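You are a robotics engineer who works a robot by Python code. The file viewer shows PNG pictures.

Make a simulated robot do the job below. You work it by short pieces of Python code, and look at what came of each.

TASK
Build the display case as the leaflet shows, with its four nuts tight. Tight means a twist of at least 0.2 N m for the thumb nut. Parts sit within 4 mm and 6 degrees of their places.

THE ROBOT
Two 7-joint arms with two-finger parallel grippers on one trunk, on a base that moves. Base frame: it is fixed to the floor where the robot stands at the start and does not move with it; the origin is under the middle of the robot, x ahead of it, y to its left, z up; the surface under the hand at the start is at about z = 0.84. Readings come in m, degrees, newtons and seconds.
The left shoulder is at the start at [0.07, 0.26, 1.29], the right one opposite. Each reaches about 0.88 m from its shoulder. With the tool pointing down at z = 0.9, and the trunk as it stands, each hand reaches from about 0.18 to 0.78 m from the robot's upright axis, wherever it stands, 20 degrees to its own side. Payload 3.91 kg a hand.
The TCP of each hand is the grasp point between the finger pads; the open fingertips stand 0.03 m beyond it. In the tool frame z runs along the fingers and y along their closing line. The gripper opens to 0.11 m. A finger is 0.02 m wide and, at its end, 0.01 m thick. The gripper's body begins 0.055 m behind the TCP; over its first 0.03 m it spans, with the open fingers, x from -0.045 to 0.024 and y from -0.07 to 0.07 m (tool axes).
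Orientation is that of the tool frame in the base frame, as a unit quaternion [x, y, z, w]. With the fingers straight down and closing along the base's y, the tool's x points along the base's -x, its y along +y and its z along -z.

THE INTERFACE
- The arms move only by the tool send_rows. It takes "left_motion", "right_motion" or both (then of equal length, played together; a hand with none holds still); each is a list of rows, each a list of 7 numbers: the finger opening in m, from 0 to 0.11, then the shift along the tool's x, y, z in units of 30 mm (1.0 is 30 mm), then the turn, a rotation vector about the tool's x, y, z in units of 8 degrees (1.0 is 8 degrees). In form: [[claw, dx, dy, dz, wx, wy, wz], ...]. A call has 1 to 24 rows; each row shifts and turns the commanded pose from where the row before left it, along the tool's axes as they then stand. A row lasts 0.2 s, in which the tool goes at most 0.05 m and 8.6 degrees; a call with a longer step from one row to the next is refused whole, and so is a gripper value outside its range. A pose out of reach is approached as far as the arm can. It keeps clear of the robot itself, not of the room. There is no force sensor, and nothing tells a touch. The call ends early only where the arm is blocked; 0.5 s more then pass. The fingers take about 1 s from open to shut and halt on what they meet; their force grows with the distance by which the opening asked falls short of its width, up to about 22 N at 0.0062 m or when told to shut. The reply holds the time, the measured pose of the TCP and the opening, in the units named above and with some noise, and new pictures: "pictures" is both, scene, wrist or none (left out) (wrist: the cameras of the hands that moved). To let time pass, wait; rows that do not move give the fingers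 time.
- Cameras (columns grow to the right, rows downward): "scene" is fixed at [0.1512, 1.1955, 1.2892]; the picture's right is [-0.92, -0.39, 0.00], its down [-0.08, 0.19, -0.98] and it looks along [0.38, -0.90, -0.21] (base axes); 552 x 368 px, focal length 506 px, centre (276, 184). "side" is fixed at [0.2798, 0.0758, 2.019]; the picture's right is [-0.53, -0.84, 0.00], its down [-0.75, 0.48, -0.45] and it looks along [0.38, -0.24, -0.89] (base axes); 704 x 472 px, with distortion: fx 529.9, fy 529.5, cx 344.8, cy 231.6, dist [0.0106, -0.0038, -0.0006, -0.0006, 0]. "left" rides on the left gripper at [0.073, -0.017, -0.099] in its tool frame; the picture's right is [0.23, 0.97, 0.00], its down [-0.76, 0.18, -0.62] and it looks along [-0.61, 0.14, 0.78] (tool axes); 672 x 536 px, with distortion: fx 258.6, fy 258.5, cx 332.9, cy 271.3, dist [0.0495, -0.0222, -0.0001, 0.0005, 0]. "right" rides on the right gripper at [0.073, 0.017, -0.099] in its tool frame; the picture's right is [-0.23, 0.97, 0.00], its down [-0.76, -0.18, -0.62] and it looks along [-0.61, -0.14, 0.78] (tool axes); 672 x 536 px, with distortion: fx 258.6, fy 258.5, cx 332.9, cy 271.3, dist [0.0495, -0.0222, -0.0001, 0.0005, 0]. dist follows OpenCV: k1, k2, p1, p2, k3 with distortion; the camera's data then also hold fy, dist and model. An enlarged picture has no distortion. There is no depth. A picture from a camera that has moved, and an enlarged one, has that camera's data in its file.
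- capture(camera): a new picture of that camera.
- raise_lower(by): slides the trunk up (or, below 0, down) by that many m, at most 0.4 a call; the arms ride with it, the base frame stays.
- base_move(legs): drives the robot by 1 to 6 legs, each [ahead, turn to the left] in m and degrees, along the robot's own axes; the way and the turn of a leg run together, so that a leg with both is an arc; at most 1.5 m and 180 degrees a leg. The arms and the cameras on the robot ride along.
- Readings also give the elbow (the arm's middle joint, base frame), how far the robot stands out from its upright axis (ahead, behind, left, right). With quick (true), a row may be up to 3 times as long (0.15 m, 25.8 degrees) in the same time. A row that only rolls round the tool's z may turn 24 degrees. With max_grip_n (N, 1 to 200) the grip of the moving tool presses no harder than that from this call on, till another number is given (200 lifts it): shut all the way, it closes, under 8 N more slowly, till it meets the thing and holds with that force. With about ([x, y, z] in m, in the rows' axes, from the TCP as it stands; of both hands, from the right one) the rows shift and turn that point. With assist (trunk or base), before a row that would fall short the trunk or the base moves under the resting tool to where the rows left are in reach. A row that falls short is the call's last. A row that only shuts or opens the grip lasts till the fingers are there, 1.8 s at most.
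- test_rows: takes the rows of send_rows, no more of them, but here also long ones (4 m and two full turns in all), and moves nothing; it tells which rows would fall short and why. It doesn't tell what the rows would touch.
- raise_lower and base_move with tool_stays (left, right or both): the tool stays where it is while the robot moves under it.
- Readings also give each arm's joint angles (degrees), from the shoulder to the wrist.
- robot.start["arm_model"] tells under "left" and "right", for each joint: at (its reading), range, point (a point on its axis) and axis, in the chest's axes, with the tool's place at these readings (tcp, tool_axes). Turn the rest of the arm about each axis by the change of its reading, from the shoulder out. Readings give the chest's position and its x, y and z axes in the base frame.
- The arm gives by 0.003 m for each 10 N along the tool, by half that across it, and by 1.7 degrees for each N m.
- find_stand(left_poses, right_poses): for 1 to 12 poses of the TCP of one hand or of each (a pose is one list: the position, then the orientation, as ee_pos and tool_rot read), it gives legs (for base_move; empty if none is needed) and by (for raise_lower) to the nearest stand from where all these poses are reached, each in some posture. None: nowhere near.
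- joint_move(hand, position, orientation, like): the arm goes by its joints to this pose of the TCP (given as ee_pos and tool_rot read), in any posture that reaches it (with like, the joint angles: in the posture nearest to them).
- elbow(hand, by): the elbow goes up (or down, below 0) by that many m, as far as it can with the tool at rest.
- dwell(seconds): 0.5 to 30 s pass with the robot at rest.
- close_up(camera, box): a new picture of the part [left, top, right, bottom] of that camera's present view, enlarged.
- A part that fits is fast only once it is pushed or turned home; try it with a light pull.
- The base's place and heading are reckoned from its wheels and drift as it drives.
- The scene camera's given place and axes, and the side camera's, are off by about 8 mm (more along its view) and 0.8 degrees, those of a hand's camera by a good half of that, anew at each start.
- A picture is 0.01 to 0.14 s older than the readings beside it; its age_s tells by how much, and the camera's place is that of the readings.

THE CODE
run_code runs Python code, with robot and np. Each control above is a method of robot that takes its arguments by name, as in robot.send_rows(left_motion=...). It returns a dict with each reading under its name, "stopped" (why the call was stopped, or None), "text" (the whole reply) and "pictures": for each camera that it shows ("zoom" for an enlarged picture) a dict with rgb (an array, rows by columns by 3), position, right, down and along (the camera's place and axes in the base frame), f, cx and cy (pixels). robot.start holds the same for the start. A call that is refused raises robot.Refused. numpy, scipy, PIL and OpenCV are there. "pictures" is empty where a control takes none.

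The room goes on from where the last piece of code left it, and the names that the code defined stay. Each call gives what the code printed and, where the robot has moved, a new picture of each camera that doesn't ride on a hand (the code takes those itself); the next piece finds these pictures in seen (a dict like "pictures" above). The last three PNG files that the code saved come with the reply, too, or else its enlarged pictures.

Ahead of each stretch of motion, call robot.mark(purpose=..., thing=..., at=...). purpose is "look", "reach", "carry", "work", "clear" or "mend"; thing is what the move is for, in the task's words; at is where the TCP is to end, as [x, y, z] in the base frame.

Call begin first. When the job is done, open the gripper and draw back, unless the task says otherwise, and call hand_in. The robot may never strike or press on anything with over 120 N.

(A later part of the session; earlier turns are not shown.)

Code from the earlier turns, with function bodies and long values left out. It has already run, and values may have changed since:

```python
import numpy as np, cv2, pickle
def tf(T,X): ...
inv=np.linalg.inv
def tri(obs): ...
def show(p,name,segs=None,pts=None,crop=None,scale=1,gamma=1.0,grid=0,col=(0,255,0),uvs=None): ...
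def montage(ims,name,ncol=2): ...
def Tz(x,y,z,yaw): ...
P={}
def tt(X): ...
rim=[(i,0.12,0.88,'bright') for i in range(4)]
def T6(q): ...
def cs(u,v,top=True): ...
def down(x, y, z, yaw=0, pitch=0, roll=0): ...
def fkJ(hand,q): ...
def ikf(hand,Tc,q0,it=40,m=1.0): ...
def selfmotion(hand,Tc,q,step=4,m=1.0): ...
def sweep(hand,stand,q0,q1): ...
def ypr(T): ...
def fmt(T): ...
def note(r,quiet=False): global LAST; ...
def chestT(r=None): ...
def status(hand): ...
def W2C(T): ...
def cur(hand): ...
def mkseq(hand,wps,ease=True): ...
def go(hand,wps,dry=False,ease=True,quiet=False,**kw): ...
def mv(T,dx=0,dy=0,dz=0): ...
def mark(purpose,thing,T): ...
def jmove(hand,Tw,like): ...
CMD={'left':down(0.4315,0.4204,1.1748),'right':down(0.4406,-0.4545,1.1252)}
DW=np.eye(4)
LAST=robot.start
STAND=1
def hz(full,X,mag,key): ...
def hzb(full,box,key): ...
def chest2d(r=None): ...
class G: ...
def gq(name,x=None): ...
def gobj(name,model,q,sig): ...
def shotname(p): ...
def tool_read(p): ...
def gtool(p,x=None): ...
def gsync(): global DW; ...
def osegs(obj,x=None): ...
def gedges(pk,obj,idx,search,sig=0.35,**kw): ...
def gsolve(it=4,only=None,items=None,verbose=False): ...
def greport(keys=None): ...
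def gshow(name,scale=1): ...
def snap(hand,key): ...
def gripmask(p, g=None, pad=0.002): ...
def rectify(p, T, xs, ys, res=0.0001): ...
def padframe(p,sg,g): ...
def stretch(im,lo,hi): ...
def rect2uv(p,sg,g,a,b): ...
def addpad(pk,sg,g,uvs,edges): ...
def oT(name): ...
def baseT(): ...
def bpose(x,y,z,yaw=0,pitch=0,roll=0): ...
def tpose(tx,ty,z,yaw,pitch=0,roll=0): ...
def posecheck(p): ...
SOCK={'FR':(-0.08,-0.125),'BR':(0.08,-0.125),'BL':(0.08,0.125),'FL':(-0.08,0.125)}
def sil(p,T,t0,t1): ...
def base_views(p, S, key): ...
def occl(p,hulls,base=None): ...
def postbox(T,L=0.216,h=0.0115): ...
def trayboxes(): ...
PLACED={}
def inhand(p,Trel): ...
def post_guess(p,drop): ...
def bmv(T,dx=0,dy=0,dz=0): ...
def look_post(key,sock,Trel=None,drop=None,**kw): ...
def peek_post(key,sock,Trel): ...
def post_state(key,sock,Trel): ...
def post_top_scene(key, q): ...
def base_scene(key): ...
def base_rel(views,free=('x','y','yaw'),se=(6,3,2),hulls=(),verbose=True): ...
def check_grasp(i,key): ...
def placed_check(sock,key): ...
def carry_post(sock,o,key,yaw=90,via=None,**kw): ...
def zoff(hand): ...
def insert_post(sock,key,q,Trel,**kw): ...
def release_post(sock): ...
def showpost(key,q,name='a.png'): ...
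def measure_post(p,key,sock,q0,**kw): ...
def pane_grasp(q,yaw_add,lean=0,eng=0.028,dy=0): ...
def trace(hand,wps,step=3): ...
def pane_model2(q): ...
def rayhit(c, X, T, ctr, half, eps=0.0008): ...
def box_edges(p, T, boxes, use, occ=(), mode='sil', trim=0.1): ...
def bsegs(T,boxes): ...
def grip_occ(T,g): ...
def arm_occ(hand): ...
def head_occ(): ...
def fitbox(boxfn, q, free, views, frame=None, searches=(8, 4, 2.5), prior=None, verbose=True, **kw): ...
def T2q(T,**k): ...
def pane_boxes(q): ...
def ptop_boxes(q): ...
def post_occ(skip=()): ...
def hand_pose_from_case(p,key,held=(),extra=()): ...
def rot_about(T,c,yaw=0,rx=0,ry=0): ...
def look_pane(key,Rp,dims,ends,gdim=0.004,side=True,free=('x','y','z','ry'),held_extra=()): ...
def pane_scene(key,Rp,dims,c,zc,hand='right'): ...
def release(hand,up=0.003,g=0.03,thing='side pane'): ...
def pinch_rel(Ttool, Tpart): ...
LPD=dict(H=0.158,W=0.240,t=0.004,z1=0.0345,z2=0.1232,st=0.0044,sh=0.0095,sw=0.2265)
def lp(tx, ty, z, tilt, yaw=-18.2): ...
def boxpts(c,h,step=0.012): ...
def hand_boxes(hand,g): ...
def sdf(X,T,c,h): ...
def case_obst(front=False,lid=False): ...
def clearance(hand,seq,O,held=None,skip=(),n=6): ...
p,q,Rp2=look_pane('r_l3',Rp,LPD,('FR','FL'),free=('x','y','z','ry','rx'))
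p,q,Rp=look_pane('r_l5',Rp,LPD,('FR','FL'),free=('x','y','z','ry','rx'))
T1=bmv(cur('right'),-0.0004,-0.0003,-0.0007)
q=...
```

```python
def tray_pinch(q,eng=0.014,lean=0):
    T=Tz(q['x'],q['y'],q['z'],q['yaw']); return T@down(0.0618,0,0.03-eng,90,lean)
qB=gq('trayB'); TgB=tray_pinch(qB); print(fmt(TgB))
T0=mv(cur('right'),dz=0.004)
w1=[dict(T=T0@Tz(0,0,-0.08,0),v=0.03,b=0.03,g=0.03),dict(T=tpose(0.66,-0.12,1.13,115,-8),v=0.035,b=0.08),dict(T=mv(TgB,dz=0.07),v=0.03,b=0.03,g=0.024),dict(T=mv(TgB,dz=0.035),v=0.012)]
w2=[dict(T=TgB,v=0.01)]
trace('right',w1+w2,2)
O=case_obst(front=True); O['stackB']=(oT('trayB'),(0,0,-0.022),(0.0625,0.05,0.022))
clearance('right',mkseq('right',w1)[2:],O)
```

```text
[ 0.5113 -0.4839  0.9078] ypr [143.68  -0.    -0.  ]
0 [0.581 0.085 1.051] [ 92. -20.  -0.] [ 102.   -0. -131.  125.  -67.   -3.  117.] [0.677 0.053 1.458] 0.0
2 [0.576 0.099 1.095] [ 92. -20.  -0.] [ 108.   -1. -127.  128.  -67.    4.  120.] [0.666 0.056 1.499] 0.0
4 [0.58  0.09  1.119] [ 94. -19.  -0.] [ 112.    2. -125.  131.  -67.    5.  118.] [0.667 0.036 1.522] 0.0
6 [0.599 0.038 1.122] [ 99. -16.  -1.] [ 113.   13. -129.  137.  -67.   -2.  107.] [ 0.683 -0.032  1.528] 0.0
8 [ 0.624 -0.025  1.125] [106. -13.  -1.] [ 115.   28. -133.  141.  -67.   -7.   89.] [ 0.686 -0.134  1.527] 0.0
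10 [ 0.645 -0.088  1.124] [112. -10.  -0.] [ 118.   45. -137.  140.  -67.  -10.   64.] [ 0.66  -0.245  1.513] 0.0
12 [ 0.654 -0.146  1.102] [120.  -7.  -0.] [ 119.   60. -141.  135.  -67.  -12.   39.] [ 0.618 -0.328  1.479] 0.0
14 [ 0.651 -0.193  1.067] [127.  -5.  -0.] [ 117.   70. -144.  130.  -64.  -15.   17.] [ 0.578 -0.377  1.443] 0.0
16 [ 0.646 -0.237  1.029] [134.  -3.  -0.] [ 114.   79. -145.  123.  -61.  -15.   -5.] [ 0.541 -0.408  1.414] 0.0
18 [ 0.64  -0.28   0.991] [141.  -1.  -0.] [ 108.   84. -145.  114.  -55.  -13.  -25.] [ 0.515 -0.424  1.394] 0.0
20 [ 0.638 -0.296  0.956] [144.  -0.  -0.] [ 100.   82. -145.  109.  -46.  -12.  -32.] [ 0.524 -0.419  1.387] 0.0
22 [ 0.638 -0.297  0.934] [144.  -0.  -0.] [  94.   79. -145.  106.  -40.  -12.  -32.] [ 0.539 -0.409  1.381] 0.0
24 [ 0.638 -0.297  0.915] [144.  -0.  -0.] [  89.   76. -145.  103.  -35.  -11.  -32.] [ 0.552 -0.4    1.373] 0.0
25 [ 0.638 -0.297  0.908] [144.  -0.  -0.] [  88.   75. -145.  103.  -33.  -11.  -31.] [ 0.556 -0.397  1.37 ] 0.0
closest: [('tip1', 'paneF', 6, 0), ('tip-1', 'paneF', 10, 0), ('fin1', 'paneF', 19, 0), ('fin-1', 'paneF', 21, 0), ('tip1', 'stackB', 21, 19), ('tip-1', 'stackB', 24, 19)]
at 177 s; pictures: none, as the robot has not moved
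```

```python
def worst_elbow(wps,step=2):
    seq=mkseq('right',wps); q_=np.array(LAST['right_joint angles'],float); Ci=inv(chestT()); out=[]
    for k,(N,g) in enumerate(seq):
        q_,e=ikf('right',Ci@N,q_,m=2)
        if k%step==0 or k==len(seq)-1:
            Q=selfmotion('right',Ci@N,q_); Q=Q[(Q[:,2]<-100)&(Q[:,1]<100)] if len(Q)>1 else Q
            out.append((k,round(e,3),round(min(tt(tf(DW@inv(Ci),fkJ('right',q)[2][3]))[1] for q in Q),3),int(Q[:,1].max())))
    print(out)
w1=[dict(T=T0@Tz(0,0,-0.075,0),v=0.03,b=0.03,g=0.03),dict(T=tpose(0.70,-0.11,1.11,115,-8),v=0.035,b=0.05),dict(T=tpose(0.70,-0.24,0.965,135),v=0.035,b=0.04,g=0.024),dict(T=mv(TgB,dz=0.04),v=0.02,b=0.008),dict(T=mv(TgB,dz=0.026),v=0.006)]
trace('right',w1,3); worst_elbow(w1+w2)
clearance('right',mkseq('right',w1)[2:],O,n=8)
```

```text
0 [0.581 0.085 1.051] [ 92. -20.  -0.] [ 102.   -0. -131.  125.  -67.   -3.  117.] [0.677 0.053 1.458] 0.0
3 [0.578 0.097 1.107] [ 93. -20.  -0.] [ 110.    0. -126.  129.  -67.    5.  119.] [0.666 0.048 1.511] 0.0
6 [0.614 0.037 1.113] [100. -16.  -1.] [ 112.   14. -130.  135.  -66.   -3.  103.] [ 0.687 -0.04   1.52 ] 0.0
9 [ 0.666 -0.051  1.111] [109. -11.  -0.] [ 115.   36. -137.  133.  -65.   -9.   70.] [ 0.68  -0.19   1.513] 0.0
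12 [ 0.7   -0.134  1.082] [119.  -6.  -0.] [ 115.   55. -142.  124.  -60.  -10.   33.] [ 0.637 -0.303  1.477] 0.0
15 [ 0.7   -0.203  1.006] [129.  -2.  -0.] [ 106.   65. -145.  113.  -50.  -10.    2.] [ 0.606 -0.353  1.425] 0.0
18 [ 0.676 -0.262  0.958] [138.  -0.  -0.] [  99.   73. -145.  106.  -44.   -9.  -20.] [ 0.572 -0.386  1.394] 0.0
21 [ 0.64  -0.295  0.946] [144.  -0.  -0.] [  97.   80. -145.  107.  -43.  -12.  -31.] [ 0.533 -0.413  1.385] 0.0
23 [ 0.638 -0.297  0.934] [144.  -0.  -0.] [  94.   79. -145.  106.  -40.  -12.  -32.] [ 0.539 -0.409  1.381] 0.0
[(0, np.float64(0.0), np.float64(0.024), 5), (2, np.float64(0.0), np.float64(0.031), 4), (4, np.float64(0.0), np.float64(0.009), 7), (6, np.float64(0.0), np.float64(-0.069), 19), (8, np.float64(0.0), np.float64(-0.171), 35), (10, np.float64(0.0), np.float64(-0.269), 51), (12, np.float64(0.0), np.float64(-0.334), 63), (14, np.float64(0.0), np.float64(-0.368), 70), (16, np.float64(0.0), np.float64(-0.386), 73), (18, np.float64(0.0), np.float64(-0.405), 78), (20, np.float64(0.0), np.float64(-0.42), 82), (22, np.float64(0.0), np.float64(-0.423), 83), (24, np.float64(0.0), np.float64(-0.42), 81), (26, np.float64(0.0), np.float64(-0.415), 80)]
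closest: [('tip1', 'paneF', 6, 0), ('tip-1', 'paneF', 10, 0), ('tip1', 'stackB', 12, 21), ('tip-1', 'stackB', 16, 21), ('tip1', 'studFR', 17, 6), ('fin1', 'paneF', 18, 0), ('fin-1', 'paneF', 19, 0), ('tip1', 'postFR', 36, 7)]
at 177 s; pictures: none, as the robot has not moved
```

```python
T0=release('right',up=0.004,thing='long pane')
w1=[dict(T=T0@Tz(0,0,-0.085,0),v=0.03,b=0.03,g=0.03),dict(T=tpose(0.70,-0.11,1.12,115,-8),v=0.035,b=0.05),dict(T=tpose(0.70,-0.235,0.972,135),v=0.035,b=0.04,g=0.024),dict(T=mv(TgB,dz=0.042),v=0.016)]
mark('reach','tray',TgB); go('right',w1)
pl=snap('left','l_A0'); hzb(pl,[100,175,260,303],'l_f1'); hzb(pl,[385,215,545,343],'l_f2')
ims=[]
for k,sg in(('l_f1',-1),('l_f2',1)):
    im=rectify(P[k],padframe(P[k],sg,0.11),(-0.016,0.016),(-0.04,0.04)); m=np.median(im[300:600,130:220]); ims.append(stretch(im,m*0.5,m*1.5))
ims.append(show(pl,None,gamma=0.7,crop=(0,0,672,400))[:,::2][::2])
montage(ims,'a.png',3)
```

```text
t=182.8 right at [ 0.5115 -0.4841  0.9498] ypr [143.66  -0.18  -0.18] | off cmd mm [ 0.2 -0.3  0. ] deg [-0.25 -0.04 -0.03] grip 0.0245
   q [83.0, 83.6, -125.5, 107.9, -49.2, -12.9, -33.1] elbow(t) [ 0.515 -0.423  1.371] chest z 1.3968
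at 183 s; pictures: scene, side, a.png
```

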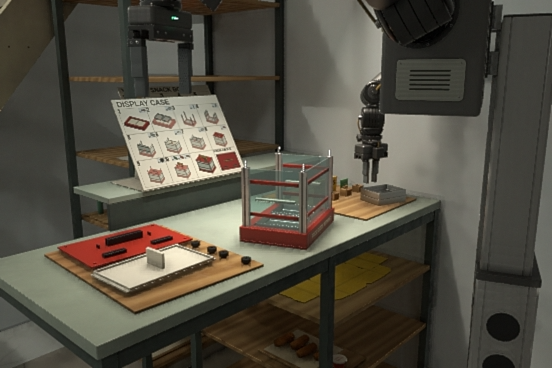

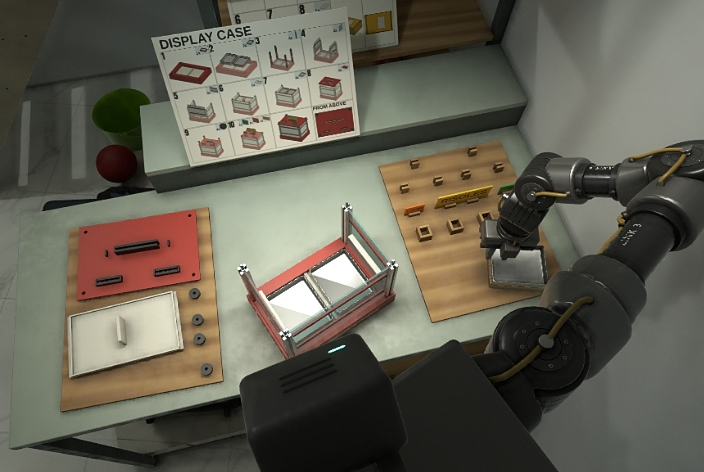

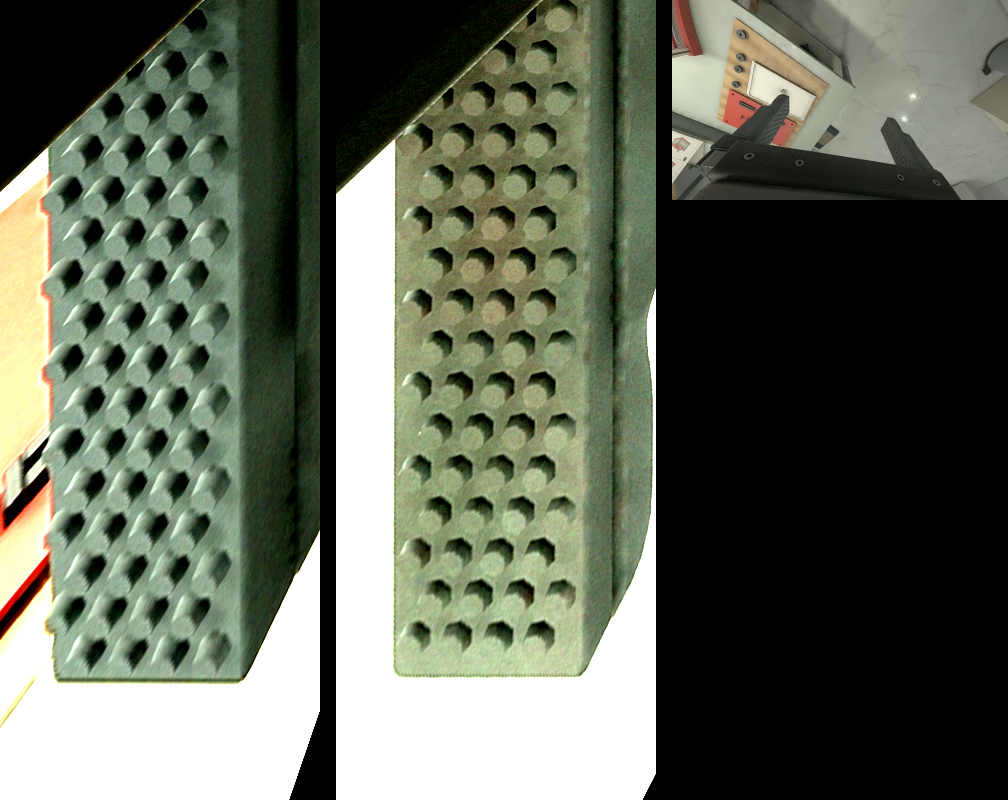

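```python
picksL={-1:{(0,1):(126,661),(0,3):(210,661),(1,1):(104,619),(1,3):(188,619),(6,0):(79,410),(6,3):(205,411),(7,0):(58,367),(7,3):(184,368),(11,0):(56,198),(11,3):(184,198),(12,0):(76,156),(12,3):(203,157)},
1:{(0,0):(75,641),(0,3):(199,641),(1,0):(97,599),(1,2):(180,599),(6,0):(76,391),(6,3):(201,391),(7,0):(97,350),(7,3):(222,349),(11,0):(97,184),(11,3):(222,184),(12,0):(76,142),(12,3):(201,142)}}
edL={-1:[('tip',(80,682)),('tip',(220,682)),('far',(54,660)),('far',(50,240))],1:[('tip',(80,676)),('tip',(220,676)),('far',(59,600)),('far',(60,230))]}
for k,sg in(('l_f1',-1),('l_f2',1)):
    pp=P[k]; addpad(k,sg,0.11,{kk:rect2uv(pp,sg,0.11,*v) for kk,v in picksL[sg].items()},[(a,rect2uv(pp,sg,0.11,*v)) for a,v in edL[sg]])
def shelf_boxes(q):
    L,W=q['L']/2,q['W']/2; r=q['rl']/2; rt=q['rt']/2; rh=q['rh']/2
    return [((0,0,-q['t']/2),(W,L,q['t']/2),True),((0,0,q['hh']/2),(q['hl']/2,q['ht']/2,q['hh']/2),True),
     ((W-rt,0,rh),(rt,r,rh),True),((-W+rt,0,rh),(rt,r,rh),True),((0,r-rt,rh),(W-2*rt,rt,rh),True),((0,-r+rt,rh),(W-2*rt,rt,rh),True)]
def lid_boxes(q):
    B=[((0,0,-q['t']/2),(q['W']/2,q['L']/2,q['t']/2),True)]
    for s in(-1,1): B.append(((q['rx0']+s*(q['rg']+q['rw'])/2,0,q['rh']/2),(q['rw']/2,q['rl']/2,q['rh']/2),True))
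    for s in(-1,1): B.append(((q['sx'],s*q['sy'],q['sh']/2),(q['sw']/2,q['sl']/2,q['sh']/2),True))
    for s in(-1,1): B.append(((q['rx0'],s*q['py'],q['ph']/2),(q['pw']/2,q['pt']/2,q['ph']/2),True))
    return B
def shelf_model(q): return bsegs(T6(q),shelf_boxes(q))
def lid_model(q): return bsegs(T6(q),lid_boxes(q))
gsolve(3)
c=tri([(P['s_shelf'],(659,321)),(P['c_shelf'],cs(1047,752,False))])[0]/2+tri([(P['s_shelf'],(83,165)),(P['c_shelf'],cs(47,878,False))])[0]/2
gobj('shelf',shelf_model,dict(x=c[0],y=c[1],z=c[2],yaw=-17.6,L=0.2435,W=0.139,t=0.003,rl=0.230,rt=0.003,rh=0.006,hl=0.06,ht=0.007,hh=0.038),dict(x=1,y=1,z=1,yaw=5,L=.002,W=.002,t=.001,rl=.002,hl=.002,ht=.001,hh=.002,rh=.001))
c=tri([(P['s_lid'],(49,472)),(P['c_lid'],cs(271,459))])[0]/2+tri([(P['s_lid'],(641,18)),(P['c_lid'],cs(770,110))])[0]/2
gobj('lid',lid_model,dict(x=c[0],y=c[1],z=c[2],yaw=-22.3,L=0.28,W=0.19,t=0.004,rx0=0.009,rg=0.004,rw=0.006,rl=0.1,rh=0.02,sx=-0.063,sy=0.0665,sw=0.015,sl=0.058,sh=0.01,py=0.073,pw=0.015,pt=0.003,ph=0.01),dict(x=1,y=1,z=1,yaw=5,L=.001,W=.001,t=.001,rx0=.002,rw=.001,rl=.002,rh=.002,sx=.002,sy=.002,sw=.002,sl=.002,sh=.002,py=.002))
def gbox(pk,obj,boxfn,use,se,occ=(),**kw):
    q=gq(obj); return gedges(pk,obj,box_edges(P[pk],T6(q),boxfn(q),use,occ),se,**kw)
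hz(pl,oT('shelf')[:3,3],3.5,'l_A0s'); hz(pl,oT('lid')[:3,3],4,'l_A0l'); hz(pl,tf(baseT(),[0,0.12,0]),4,'l_A0b')
hull=lambda: trayboxes()+[postbox(baseT()@T6(v),h=0.0105) for v in PLACED.values()]
for se in(8,5,3):
    for k in('s_shelf','c_shelf','l_A0s'): gbox(k,'shelf',shelf_boxes,[0,1,2,3],se,grip_occ(gtool(pl),0.11) if k[0]=='l' else ())
    for k in('s_lid','c_lid','l_A0l'): gbox(k,'lid',lid_boxes,[0,1,2,3,4,5,6],se,(grip_occ(gtool(pl),0.11) if k[0]=='l' else [])+[(oT('shelf'),(0,0,0.002),(0.071,0.123,0.006)),(oT('shelf'),(0,0,0.02),(0.031,0.005,0.02))])
    gedges('l_A0b','base',[2,3,1,34,35],se,mask=occl(P['l_A0b'],hull()))
    gsolve(2)
greport([(k,'shelf') for k in('s_shelf','c_shelf','l_A0s')]+[(k,'lid') for k in('s_lid','c_lid','l_A0l')]+[('l_A0b','base')])
for k in('l_f1','l_f2'): print(G.items[(k,'pad')]['f'](G.x).round(1))
for n in['cal_left','cal_right','D2']: gshow(n,1000)
for n in['base','shelf','lid']: gshow(n)
montage([show(P['s_shelf'],None,segs=osegs('shelf')),show(P['s_lid'],None,segs=osegs('lid'),gamma=0.7),show(P['l_A0s'],None,segs=osegs('shelf')+osegs('lid'),gamma=0.8),show(P['c_shelf'],None,segs=osegs('shelf')+osegs('lid'),gamma=0.8)],'a.png')
```

```text
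[('s_shelf', 'shelf', 416, 0.15), ('c_shelf', 'shelf', 346, 0.71), ('l_A0s', 'shelf', 230, 0.33), ('s_lid', 'lid', 514, 0.34), ('c_lid', 'lid', 351, 0.31), ('l_A0l', 'lid', 111, 0.14), ('l_A0b', 'base', 100, 0.17)]
[-0.1  1.  -0.   0.6 -0.   0.6 -0.   0.2 -0.2 -0.6 -0.6 -1.2  0.1 -0.7 -0.3 -1.2  0.3 -1.5  0.4 -1.1  0.2 -2.1 -0.3 -2.1 -0.3 -0.4  0.3  0.3]
[-0.1 -0.1  0.2 -0.4 -0.5  0.4 -0.4  0.5 -0.1  0.3 -0.3  0.7 -0.   0.8 -0.4  0.7  0.4  1.   0.3  1.6  0.4  0.5  0.3  1.1  0.9  0.8 -0.4 -0.5]
cal_left 0=-1.9127(0.1816) 1=2.5386(0.2994) 2=-3.6660(0.3959) 3=-5.1161(1.2169) 4=8.1468(1.1768) 5=1.9075(0.6937)
cal_right 0=-0.4593(0.0752) 1=1.9945(0.2655) 2=-4.7041(0.3755) 3=1.5089(0.4233) 4=2.6549(0.4178) 5=-7.6125(0.3821)
D2 0=-2.3517(0.4138) 1=-1.4164(0.3987) 2=-0.3317(0.8682)
base x=0.6561(0.0004) y=-0.1093(0.0004) z=0.8854(0.0005) yaw=2.0267(0.0481) W=0.1897(0.0001) L=0.2794(0.0001) w=0.1358(0.0001) l=0.2226(0.0001) px=0.0800(0.0000) py=0.1249(0.0000) s=0.0188(0.0000) d=0.0144(0.0001) dw=0.0074(0.0001) dd=0.0093(0.0002) h=0.0441(0.0002)
shelf x=0.8221(0.0006) y=0.3004(0.0005) z=0.8609(0.0005) yaw=-17.5137(0.0553) L=0.2417(0.0001) W=0.1387(0.0001) t=0.0037(0.0002) rl=0.2284(0.0001) rh=0.0058(0.0001) hl=0.0588(0.0002) ht=0.0067(0.0001) hh=0.0377(0.0002)
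lid x=0.9880(0.0006) y=0.1982(0.0005) z=0.8622(0.0005) yaw=-21.8302(0.0531) L=0.2790(0.0002) W=0.1905(0.0003) t=0.0009(0.0001) rx0=0.0094(0.0001) rw=0.0062(0.0001) rl=0.0990(0.0001) rh=0.0191(0.0001) sx=-0.0626(0.0001) sy=0.0660(0.0000) sw=0.0160(0.0001) sl=0.0579(0.0001) sh=0.0094(0.0001) py=0.0725(0.0001)
at 183 s; pictures: a.png
```

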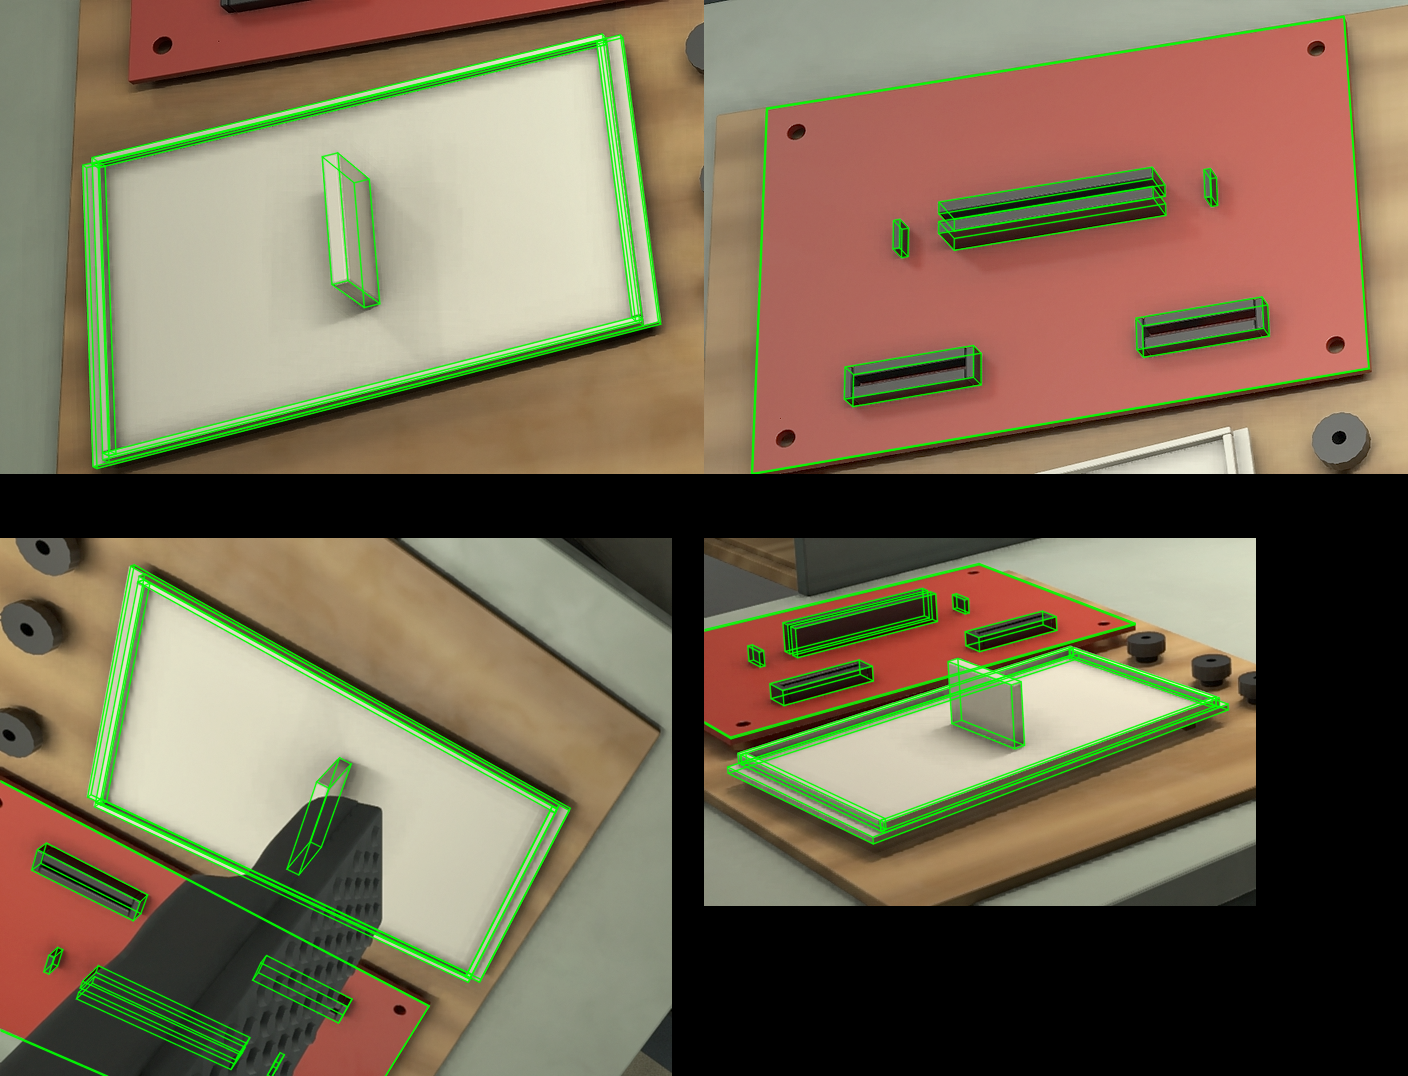

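```python
G.x['lid.t']=0.004; G.prior['lid.t']=(0.004,1e-5)
for se in(4,3):
    for k in('s_lid','c_lid','l_A0l'): gbox(k,'lid',lid_boxes,[(0,[4,5,6,7]),1,2,3,4,5,6],se,(grip_occ(gtool(pl),0.11) if k[0]=='l' else [])+[(oT('shelf'),(0,0,0.002),(0.071,0.123,0.006)),(oT('shelf'),(0,0,0.02),(0.031,0.005,0.02))])
    gsolve(2)
gshow('lid'); gshow('shelf'); gshow('base')
Rs=inv(down(0,0,0.038,180))
TgS=oT('shelf')@inv(Rs); Tpre=mv(TgS,dz=0.12)
C=chestT(); qL=np.array(LAST['left_joint angles'],float)
for T in(Tpre,TgS,baseT()@Tz(0,0,0.2,0)@inv(Rs),baseT()@Tz(0,0,0.081,0)@inv(Rs)):
    q1,e=ikf('left',inv(C)@W2C(T),[95,20,-120,75,-65,10,-10],it=80); print(fmt(T),q1.round(0),round(e,4))
q1,e=ikf('left',inv(C)@W2C(Tpre),[95,20,-120,75,-65,10,-10],it=80)
sweep('left',(C[0,3],C[1,3],C[2,3],0.7),qL,q1)
```

```text
lid x=0.9880(0.0006) y=0.1982(0.0005) z=0.8622(0.0005) yaw=-21.8342(0.0531) L=0.2793(0.0002) W=0.1915(0.0002) t=0.0040(0.0000) rx0=0.0095(0.0001) rw=0.0062(0.0001) rl=0.0990(0.0001) rh=0.0193(0.0001) sx=-0.0625(0.0001) sy=0.0660(0.0000) sw=0.0159(0.0001) sl=0.0580(0.0001) sh=0.0096(0.0001) py=0.0725(0.0001)
shelf x=0.8220(0.0006) y=0.3004(0.0005) z=0.8612(0.0005) yaw=-17.5061(0.0551) L=0.2418(0.0001) W=0.1386(0.0001) t=0.0038(0.0002) rl=0.2284(0.0001) rh=0.0059(0.0001) hl=0.0586(0.0002) ht=0.0068(0.0001) hh=0.0375(0.0002)
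base x=0.6561(0.0004) y=-0.1093(0.0004) z=0.8854(0.0005) yaw=2.0242(0.0481) W=0.1897(0.0001) L=0.2794(0.0001) w=0.1358(0.0001) l=0.2226(0.0001) px=0.0800(0.0000) py=0.1249(0.0000) s=0.0188(0.0000) d=0.0144(0.0001) dw=0.0074(0.0001) dd=0.0092(0.0002) h=0.0441(0.0002)
[0.822  0.3004 1.0192] ypr [162.49  -0.    -0.  ] [  94.   16. -129.   71.  -55.   15.  -50.] 0.0
[0.822  0.3004 0.8992] ypr [162.49  -0.    -0.  ] [  80.   10. -134.   53.  -46.   16.  -54.] 0.0
[ 0.6561 -0.1093  1.1234] ypr [-177.98   -0.     -0.  ] [ 91. -22. -93.  69. -83.   2.   3.] 0.0298
[ 0.6561 -0.1093  1.0044] ypr [-177.98   -0.     -0.  ] [ 71. -22. -89.  58. -83. -19. -11.] 0.0334
  0.00 elbow [0.216 0.705 1.618] wrist [0.45  0.672 1.475] tcp [0.45  0.672 1.285] z [-0.  0. -1.]
  0.12 elbow [0.12  0.739 1.567] wrist [0.367 0.774 1.447] tcp [0.394 0.755 1.259] z [ 0.1  -0.14 -0.98]
  0.25 elbow [0.066 0.76  1.48 ] wrist [0.309 0.828 1.363] tcp [0.359 0.782 1.185] z [ 0.17 -0.31 -0.94]
  0.38 elbow [0.068 0.769 1.383] wrist [0.309 0.831 1.254] tcp [0.37  0.754 1.092] z [ 0.18 -0.48 -0.86]
  0.50 elbow [0.123 0.767 1.302] wrist [0.365 0.79  1.161] tcp [0.422 0.685 1.013] z [ 0.11 -0.62 -0.78]
  0.62 elbow [0.217 0.752 1.261] wrist [0.454 0.721 1.11 ] tcp [0.489 0.6   0.968] z [-0.03 -0.66 -0.75]
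  0.75 elbow [0.324 0.72  1.268] wrist [0.544 0.646 1.105] tcp [0.551 0.534 0.952] z [-0.15 -0.57 -0.81]
  0.88 elbow [0.42  0.669 1.321] wrist [0.621 0.585 1.139] tcp [0.611 0.514 0.963] z [-0.17 -0.34 -0.93]
  1.00 elbow [0.485 0.601 1.404] wrist [0.686 0.548 1.209] tcp [0.686 0.547 1.019] z [ 0. -0. -1.]
at 183 s; pictures: none, as the robot has not moved
```

```python
def feas(hand,Tw,C,seed=(100,25,-120,90,-62,5)):
    Tc=inv(C)@W2C(Tw); best=None
    for q7 in(0,-110,110):
        q,e=ikf(hand,Tc,list(seed)+[q7],it=50,m=2)
        if e<5e-4 and q[2]<-60 and q[1]<95: best=q;break
    if best is None: return None
    Q=selfmotion(hand,Tc,best,step=6,m=2); return Q[(Q[:,2]<-60)]
Rl=inv(down(0.0095,0,0.033,90))
tasksL={'shelf':TgS,'shUp':baseT()@Tz(0,0,0.2,0)@inv(Rs),'shDn':baseT()@Tz(0,0,0.081,0)@inv(Rs),'lid':oT('lid')@inv(Rl),'lidUp':mv(oT('lid')@inv(Rl),dz=0.06),'lidOn':baseT()@Tz(0,0,0.2,0)@inv(Rl),
 'n1':down(0.823,0.13,0.885,160),'n4':down(0.651,0.183,0.885,160)}
for s in SOCK: tasksL['nut'+s]=bpose(*SOCK[s],0.21,160)
tasksR={'trayB':mv(TgB,dz=0.04),'trL':bpose(0.062,0.058,0.235,90),'trLd':bpose(0.062,0.058,0.119,90),'trR':bpose(0.062,-0.058,0.235,90),'green':tpose(0.826,-0.418,0.90,71.6,-20),'yel':tpose(0.826,-0.293,0.92,71.6,-15),'ora':tpose(0.826,-0.171,0.90,71.6),'sgL':bpose(-0.0625,0.066,0.23,90),'sgR':bpose(-0.0625,-0.066,0.23,90,-20),'sgM':bpose(0.01,0,0.26,90,-15)}
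C0=chestT()
for hd in(-20,-26):
  for zc in(1.40,1.29,1.2):
    C=Tz(C0[0,3],C0[1,3],zc,hd); print('heading',hd,'chest',zc); s=''
    for h,T in(('left',tasksL),('right',tasksR)):
        for k,Tw in T.items():
            Q=feas(h,Tw,C)
            s+=' %s:%s'%(k,'NO' if Q is None or len(Q)==0 else '%d'%(np.ptp(Q[:,2]))+('(%.2f)'%min(tt(tf(DW@C,fkJ(h,q)[2][3]))[1] for q in Q if q[2]<-100 or len(Q)<3) if k=='trayB' else ''))
    print(s)
```

```text
heading -20 chest 1.4
 shelf:80 shUp:44 shDn:44 lid:NO lidUp:NO lidOn:44 n1:79 n4:64 nutFR:NO nutBR:NO nutBL:44 nutFL:41 trayB:76(-0.42) trL:36 trLd:44 trR:43 green:NO yel:NO ora:9 sgL:38 sgR:27 sgM:26
heading -20 chest 1.29
 shelf:57 shUp:45 shDn:44 lid:NO lidUp:0 lidOn:42 n1:57 n4:44 nutFR:NO nutBR:NO nutBL:42 nutFL:51 trayB:48(-0.44) trL:39 trLd:40 trR:38 green:NO yel:55 ora:61 sgL:49 sgR:33 sgM:30
heading -20 chest 1.2
 shelf:43 shUp:43 shDn:46 lid:2 lidUp:1 lidOn:43 n1:43 n4:40 nutFR:NO nutBR:NO nutBL:37 nutFL:59 trayB:34(-0.44) trL:40 trLd:37 trR:34 green:16 yel:26 ora:41 sgL:52 sgR:35 sgM:31
heading -26 chest 1.4
 shelf:82 shUp:46 shDn:45 lid:NO lidUp:5 lidOn:43 n1:82 n4:74 nutFR:18 nutBR:36 nutBL:45 nutFL:39 trayB:69(-0.41) trL:9 trLd:NO trR:41 green:NO yel:NO ora:NO sgL:28 sgR:23 sgM:11
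heading -26 chest 1.29
 shelf:68 shUp:44 shDn:43 lid:21 lidUp:30 lidOn:41 n1:59 n4:45 nutFR:22 nutBR:29 nutBL:41 nutFL:50 trayB:51(-0.43) trL:8 trLd:6 trR:38 green:NO yel:0 ora:17 sgL:36 sgR:31 sgM:16
heading -26 chest 1.2
 shelf:40 shUp:43 shDn:45 lid:31 lidUp:27 lidOn:43 n1:41 n4:41 nutFR:26 nutBR:9 nutBL:36 nutFL:59 trayB:33(-0.43) trL:NO trLd:8 trR:33 green:NO yel:20 ora:35 sgL:47 sgR:33 sgM:15
at 183 s; pictures: none, as the robot has not moved
```

```python
Tpre=mv(TgS,dz=0.14); mark('reach','shelf',TgS)
C0=chest2d(); keepR=CMD['right'].copy()
r=robot.base_move(legs=[[0,-16.5]],tool_stays='right'); STAND+=1
C1=chest2d(r); CMD['left']=C1@inv(C0)@CMD['left']; note(r); print(r['text'])
status('right'); status('left')
pl=snap('left','l_B0'); pr=snap('right','r_B0'); gsync()
hz(pl,oT('shelf')[:3,3],3,'l_B0s'); hz(pl,oT('lid')[:3,3],3.5,'l_B0l'); hz(pl,tf(baseT(),[0,0.1,0]),3.5,'l_B0b')
montage([show(pl,None,segs=osegs('shelf')[:12]+osegs('lid')[:12]+osegs('base')[:4],gamma=0.7,crop=(0,0,672,400)),show(pr,None,segs=osegs('trayB')[:4],gamma=0.7,crop=(0,0,672,400))],'a.png')
```

```text
time: 186.4
left_ee_pos: [0.7402, 0.3622, 1.2847]
left_tool_rot: [0.132, 0.991, 0.001, 0.0]
left_grip_width: 0.1102
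left_joint angles: [-28.3, 132.6, 27.5, 118.0, -64.1, 28.0, 145.4]
left_elbow: [0.5649, 0.521, 1.6204]
right_ee_pos: [0.5187, -0.4802, 0.9519]
right_tool_rot: [0.952, -0.307, 0.0, -0.002]
right_grip_width: 0.0245
right_joint angles: [82.4, 58.2, -119.0, 97.9, -55.2, -8.5, -31.4]
right_elbow: [0.3418, -0.5554, 1.3556]
trunk travel left (down, up): [-0.907, 0.033]
robot x, y, heading: [0.2167, 0.0693, -14.9]
stands out: [0.528, 0.284, 0.613, 0.646]
chest position: [0.2138, 0.0691, 1.3968]
chest axes: [[0.9649, -0.2625, -0.0001], [0.2625, 0.9649, -0.0001], [0.0001, 0.0001, 1.0]]
t=186.4 right at [ 0.5162 -0.4816  0.9519] ypr [144.24   0.07   0.22] | off cmd mm [5.2 2.  2.1] deg [ 0.22 -0.07  0.48] grip 0.0245
   q [82.4, 58.2, -119.0, 97.9, -55.2, -8.5, -31.4] elbow(t) [ 0.498 -0.42   1.356] chest z 1.3968
t=186.4 left at [0.738  0.3607 1.2847] ypr [-15.19  -0.02  -0.11] | off cmd mm [-1.6  2.9 -0.2] deg [ 0.11 -0.02  0.03] grip 0.1102
   q [-28.3, 132.6, 27.5, 118.0, -64.1, 28.0, 145.4] elbow(t) [0.369 0.671 1.62 ] chest z 1.3968
at 186 s; pictures: scene, side, a.png
```

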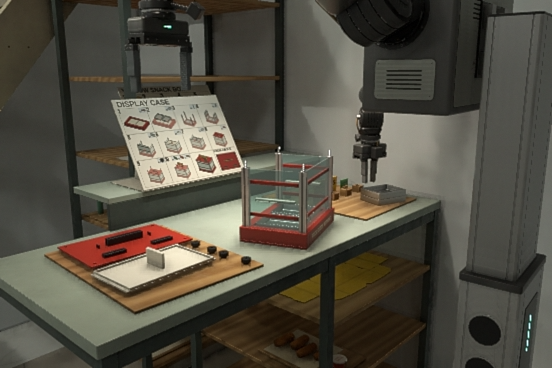

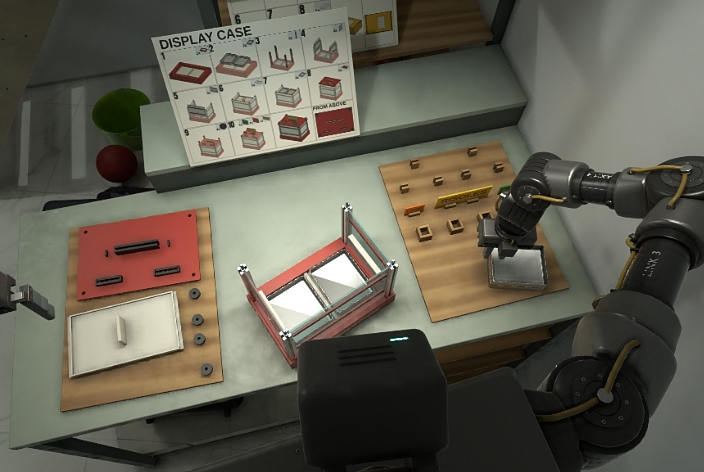

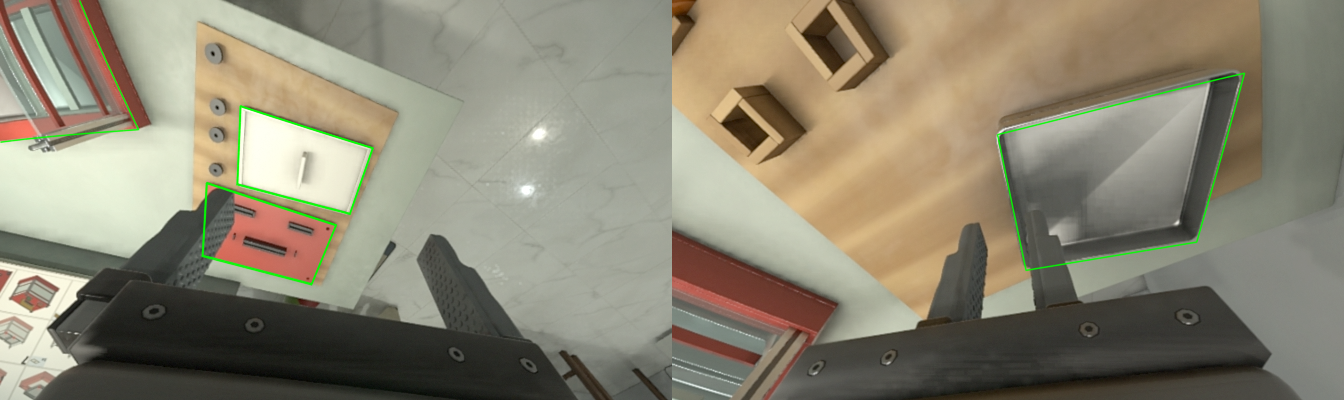

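```python
CMD['right']=tool_read(pr).copy()
hz(pr,oT('trayB')[:3,3],2.3,'r_B0t')
shocc=[(oT('shelf'),(0,0,0.002),(0.071,0.123,0.006)),(oT('shelf'),(0,0,0.02),(0.031,0.005,0.02))]
for se in(10,6,3):
    gbox('l_B0s','shelf',shelf_boxes,[0,1,2,3],se,grip_occ(gtool(pl),0.11)); gbox('l_B0l','lid',lid_boxes,[(0,[4,5,6,7]),1,2,3,4,5,6],se,grip_occ(gtool(pl),0.11)+shocc)
    gedges('l_B0b','base',[1,34],se,mask=occl(P['l_B0b'],hull())); gedges('r_B0t','trayB',rim,se,mask=gripmask(P['r_B0t']))
    gsolve(2)
greport([('l_B0s','shelf'),('l_B0l','lid'),('l_B0b','base'),('r_B0t','trayB')]); gshow('D3',1000); gshow('base'); gshow('shelf')
TgS=oT('shelf')@inv(Rs); Tpre=mv(TgS,dz=0.14)
q1,e=ikf('left',inv(chestT())@W2C(Tpre),[100,30,-120,85,-65,10,-30],it=80); print(q1.round(0),e)
C=chestT(); sweep('left',(C[0,3],C[1,3],C[2,3],-15.2),np.array(LAST['left_joint angles'],float),q1)
```

```text
[('l_B0s', 'shelf', 419, 0.98), ('l_B0l', 'lid', 344, 0.26), ('l_B0b', 'base', 73, 1.58), ('r_B0t', 'trayB', 184, 0.44)]
D3 0=-3.2834(0.5264) 1=-2.4080(0.5220) 2=1.5932(1.0927)
base x=0.6562(0.0004) y=-0.1093(0.0004) z=0.8853(0.0005) yaw=2.0192(0.0479) W=0.1897(0.0001) L=0.2794(0.0001) w=0.1358(0.0000) l=0.2226(0.0001) px=0.0800(0.0000) py=0.1249(0.0000) s=0.0188(0.0000) d=0.0144(0.0001) dw=0.0074(0.0001) dd=0.0092(0.0002) h=0.0440(0.0002)
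shelf x=0.8222(0.0006) y=0.3005(0.0005) z=0.8612(0.0005) yaw=-17.5026(0.0540) L=0.2420(0.0001) W=0.1383(0.0001) t=0.0042(0.0001) rl=0.2286(0.0001) rh=0.0058(0.0001) hl=0.0589(0.0002) ht=0.0067(0.0001) hh=0.0372(0.0002)
[  98.   44. -125.   92.  -60.    5.  -44.] 6.416020442775194e-07
  0.00 elbow [0.37  0.674 1.619] wrist [0.587 0.579 1.475] tcp [0.587 0.579 1.285] z [-0.  0. -1.]
  0.12 elbow [0.291 0.721 1.587] wrist [0.534 0.68  1.461] tcp [0.552 0.668 1.273] z [ 0.07 -0.09 -0.99]
  0.25 elbow [0.238 0.755 1.525] wrist [0.489 0.745 1.406] tcp [0.519 0.713 1.221] z [ 0.1  -0.21 -0.97]
  0.38 elbow [0.224 0.773 1.449] wrist [0.474 0.764 1.326] tcp [0.509 0.709 1.148] z [ 0.08 -0.34 -0.94]
  0.50 elbow [0.251 0.776 1.38 ] wrist [0.495 0.742 1.249] tcp [0.525 0.665 1.078] z [ 0.02 -0.44 -0.9 ]
  0.62 elbow [0.309 0.764 1.334] wrist [0.541 0.691 1.197] tcp [0.558 0.603 1.029] z [-0.06 -0.47 -0.88]
  0.75 elbow [0.384 0.739 1.326] wrist [0.595 0.63  1.177] tcp [0.595 0.549 1.005] z [-0.13 -0.41 -0.9 ]
  0.88 elbow [0.457 0.703 1.356] wrist [0.645 0.578 1.189] tcp [0.636 0.527 1.006] z [-0.13 -0.24 -0.96]
  1.00 elbow [0.511 0.657 1.42 ] wrist [0.687 0.549 1.229] tcp [0.687 0.549 1.039] z [ 0.  0. -1.]
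at 186 s; pictures: 536_zoom.png
```

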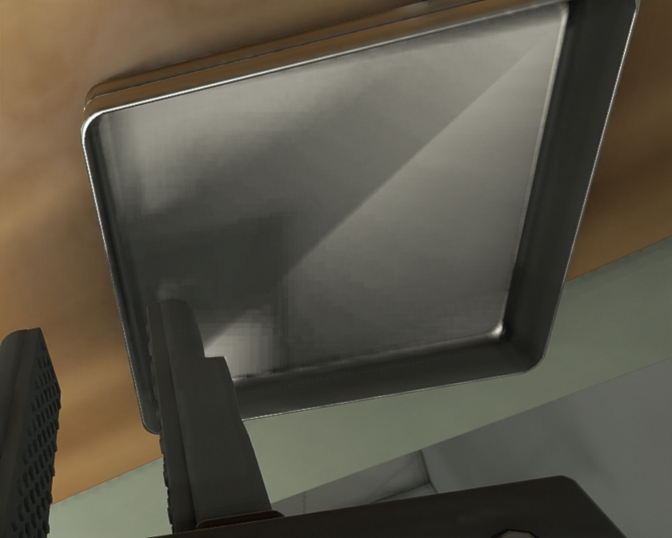

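```python
mark('reach','shelf',TgS)
jmove('left',Tpre,q1); status('right')
p=snap('left','l_sh0'); hz(p,oT('shelf')[:3,3],1.7,'l_sh0z')
for se in(10,6,3):
    gbox('l_sh0z','shelf',shelf_boxes,[(0,'vis'),1,2,3],se,grip_occ(gtool(p),0.11)); gsolve(2)
greport([('l_sh0z','shelf')]); posecheck(p); gshow('shelf'); gshow('cal_left',1000)
print('handle top in tool',tf(inv(gtool(p)),tf(oT('shelf'),[0,0,0.038])))
show(P['l_sh0z'],'a.png',segs=osegs('shelf'),gamma=1,scale=1.5)
```

```text
t=191.3 left at [0.8231 0.3007 1.0398] ypr [162.6    0.21  -0.15] | off cmd mm [0.9 0.1 0.6] deg [-0.08  0.24  0.1 ] grip 0.1102
   q [98.2, 43.6, -125.8, 91.9, -59.9, 5.2, -44.5] elbow(t) [0.509 0.65  1.42 ] chest z 1.3965
t=191.3 right at [ 0.5162 -0.4826  0.9518] ypr [144.45  -0.07   0.14] | off cmd mm [-1.   0.4  0.8] deg [-0.03 -0.12  0.1 ] grip 0.0245
   q [82.6, 58.2, -119.2, 97.9, -55.1, -8.4, -31.4] elbow(t) [ 0.499 -0.422  1.356] chest z 1.3965
[('l_sh0z', 'shelf', 350, 0.2)]
vs cmd: read [0.9 0.1 0.6] mm [-0.08  0.24  0.1 ] deg | cam [0.3 1.5 0.2] mm [-0.01  0.31  0.12] deg | fit [0.5 0.6 0.2] mm [-0.02  0.17  0.04] deg
shelf x=0.8220(0.0006) y=0.3005(0.0005) z=0.8613(0.0005) yaw=-17.4929(0.0536) L=0.2419(0.0001) W=0.1384(0.0001) t=0.0041(0.0001) rl=0.2286(0.0001) rh=0.0057(0.0001) hl=0.0590(0.0001) ht=0.0068(0.0001) hh=0.0373(0.0001)
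cal_left 0=-1.8785(0.1443) 1=2.5566(0.2816) 2=-3.7088(0.3881) 3=-4.9740(0.9462) 4=7.9730(0.9116) 5=2.1062(0.6197)
handle top in tool [-0.0008  0.0004  0.1401]
at 191 s; pictures: scene, side, a.png
```

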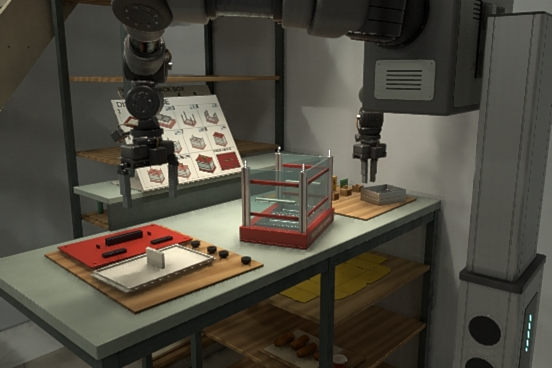

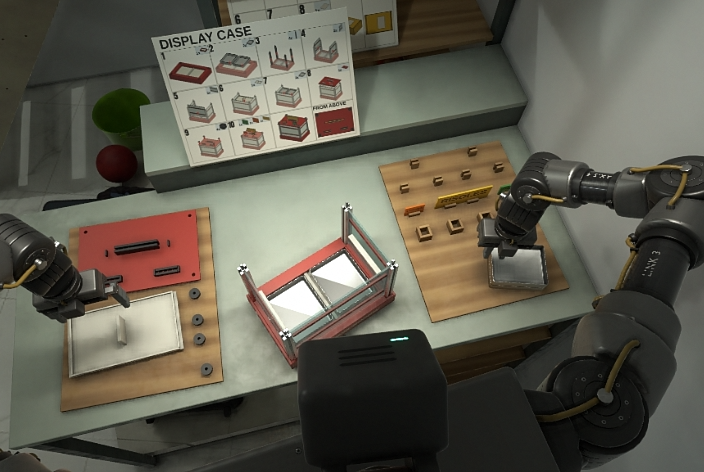

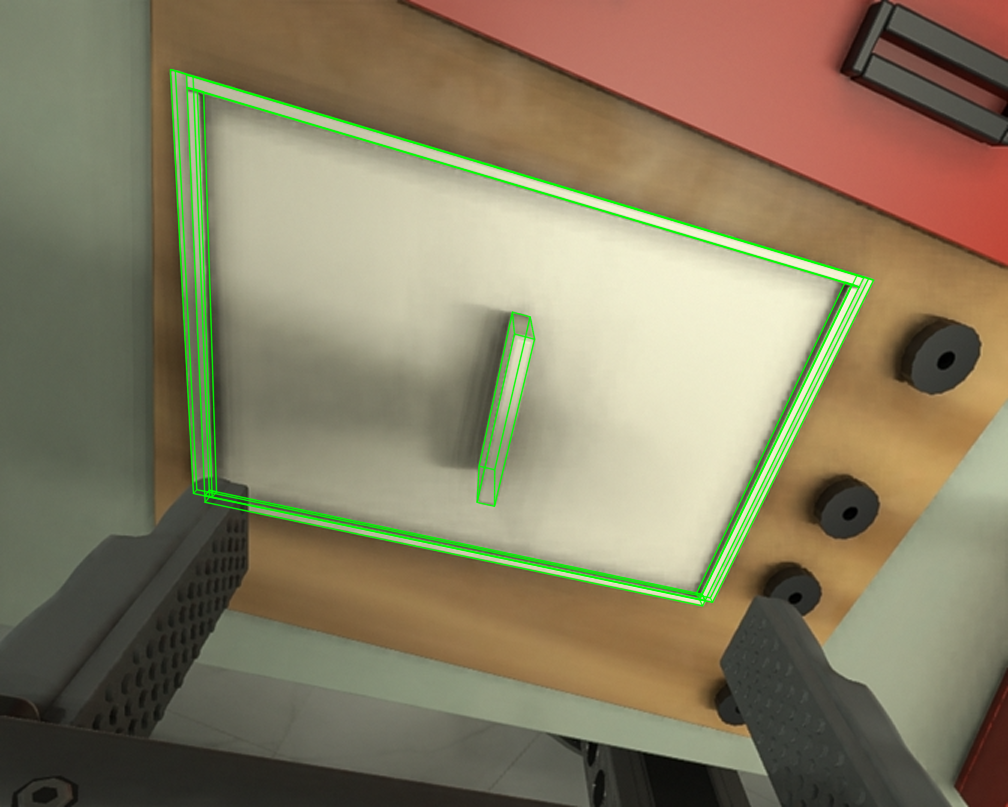

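```python
TgS=oT('shelf')@inv(Rs)
go('left',[dict(T=mv(TgS,dz=0.045),v=0.03,g=0.036),dict(T=TgS,v=0.012)])
p=snap('left','l_sh1'); hzb(p,[100,0,570,376],'l_sh1z')
for se in(12,6,3):
    gbox('l_sh1z','shelf',shelf_boxes,[(1,'vis'),(2,'vis'),(0,[5])],se,grip_occ(gtool(p),0.036)); gsolve(2,only=[shotname(p)])
greport([('l_sh1z','shelf')]); posecheck(p)
o=tf(inv(gtool(p)),tf(oT('shelf'),[0,0,0.038])); print('handle top in tool',o,'yaw',gq('shelf')['yaw']+180-ypr(gtool(p))[0])
show(P['l_sh1z'],'a.png',segs=osegs('shelf'),gamma=1)
```

```text
t=193.4 left at [0.8231 0.3017 0.8995] ypr [162.45  -0.02  -0.11] | off cmd mm [1.  1.2 0.2] deg [-0.11  0.02 -0.06] grip 0.0358
   q [78.4, 38.1, -123.2, 74.9, -48.6, 1.0, -52.4] elbow(t) [0.525 0.626 1.321] chest z 1.398
[('l_sh1z', 'shelf', 265, 0.53)]
vs cmd: read [1.  1.2 0.2] mm [-0.11  0.02 -0.06] deg | cam [ 2.5  0.2 -0.9] mm [-0.18 -0.02  0.07] deg | fit [ 1.6  0.6 -0.3] mm [-0.18 -0.05  0.01] deg
handle top in tool [-0.0014  0.001  -0.0003] yaw -0.013719544633886471
at 193 s; pictures: scene, side, a.png
```

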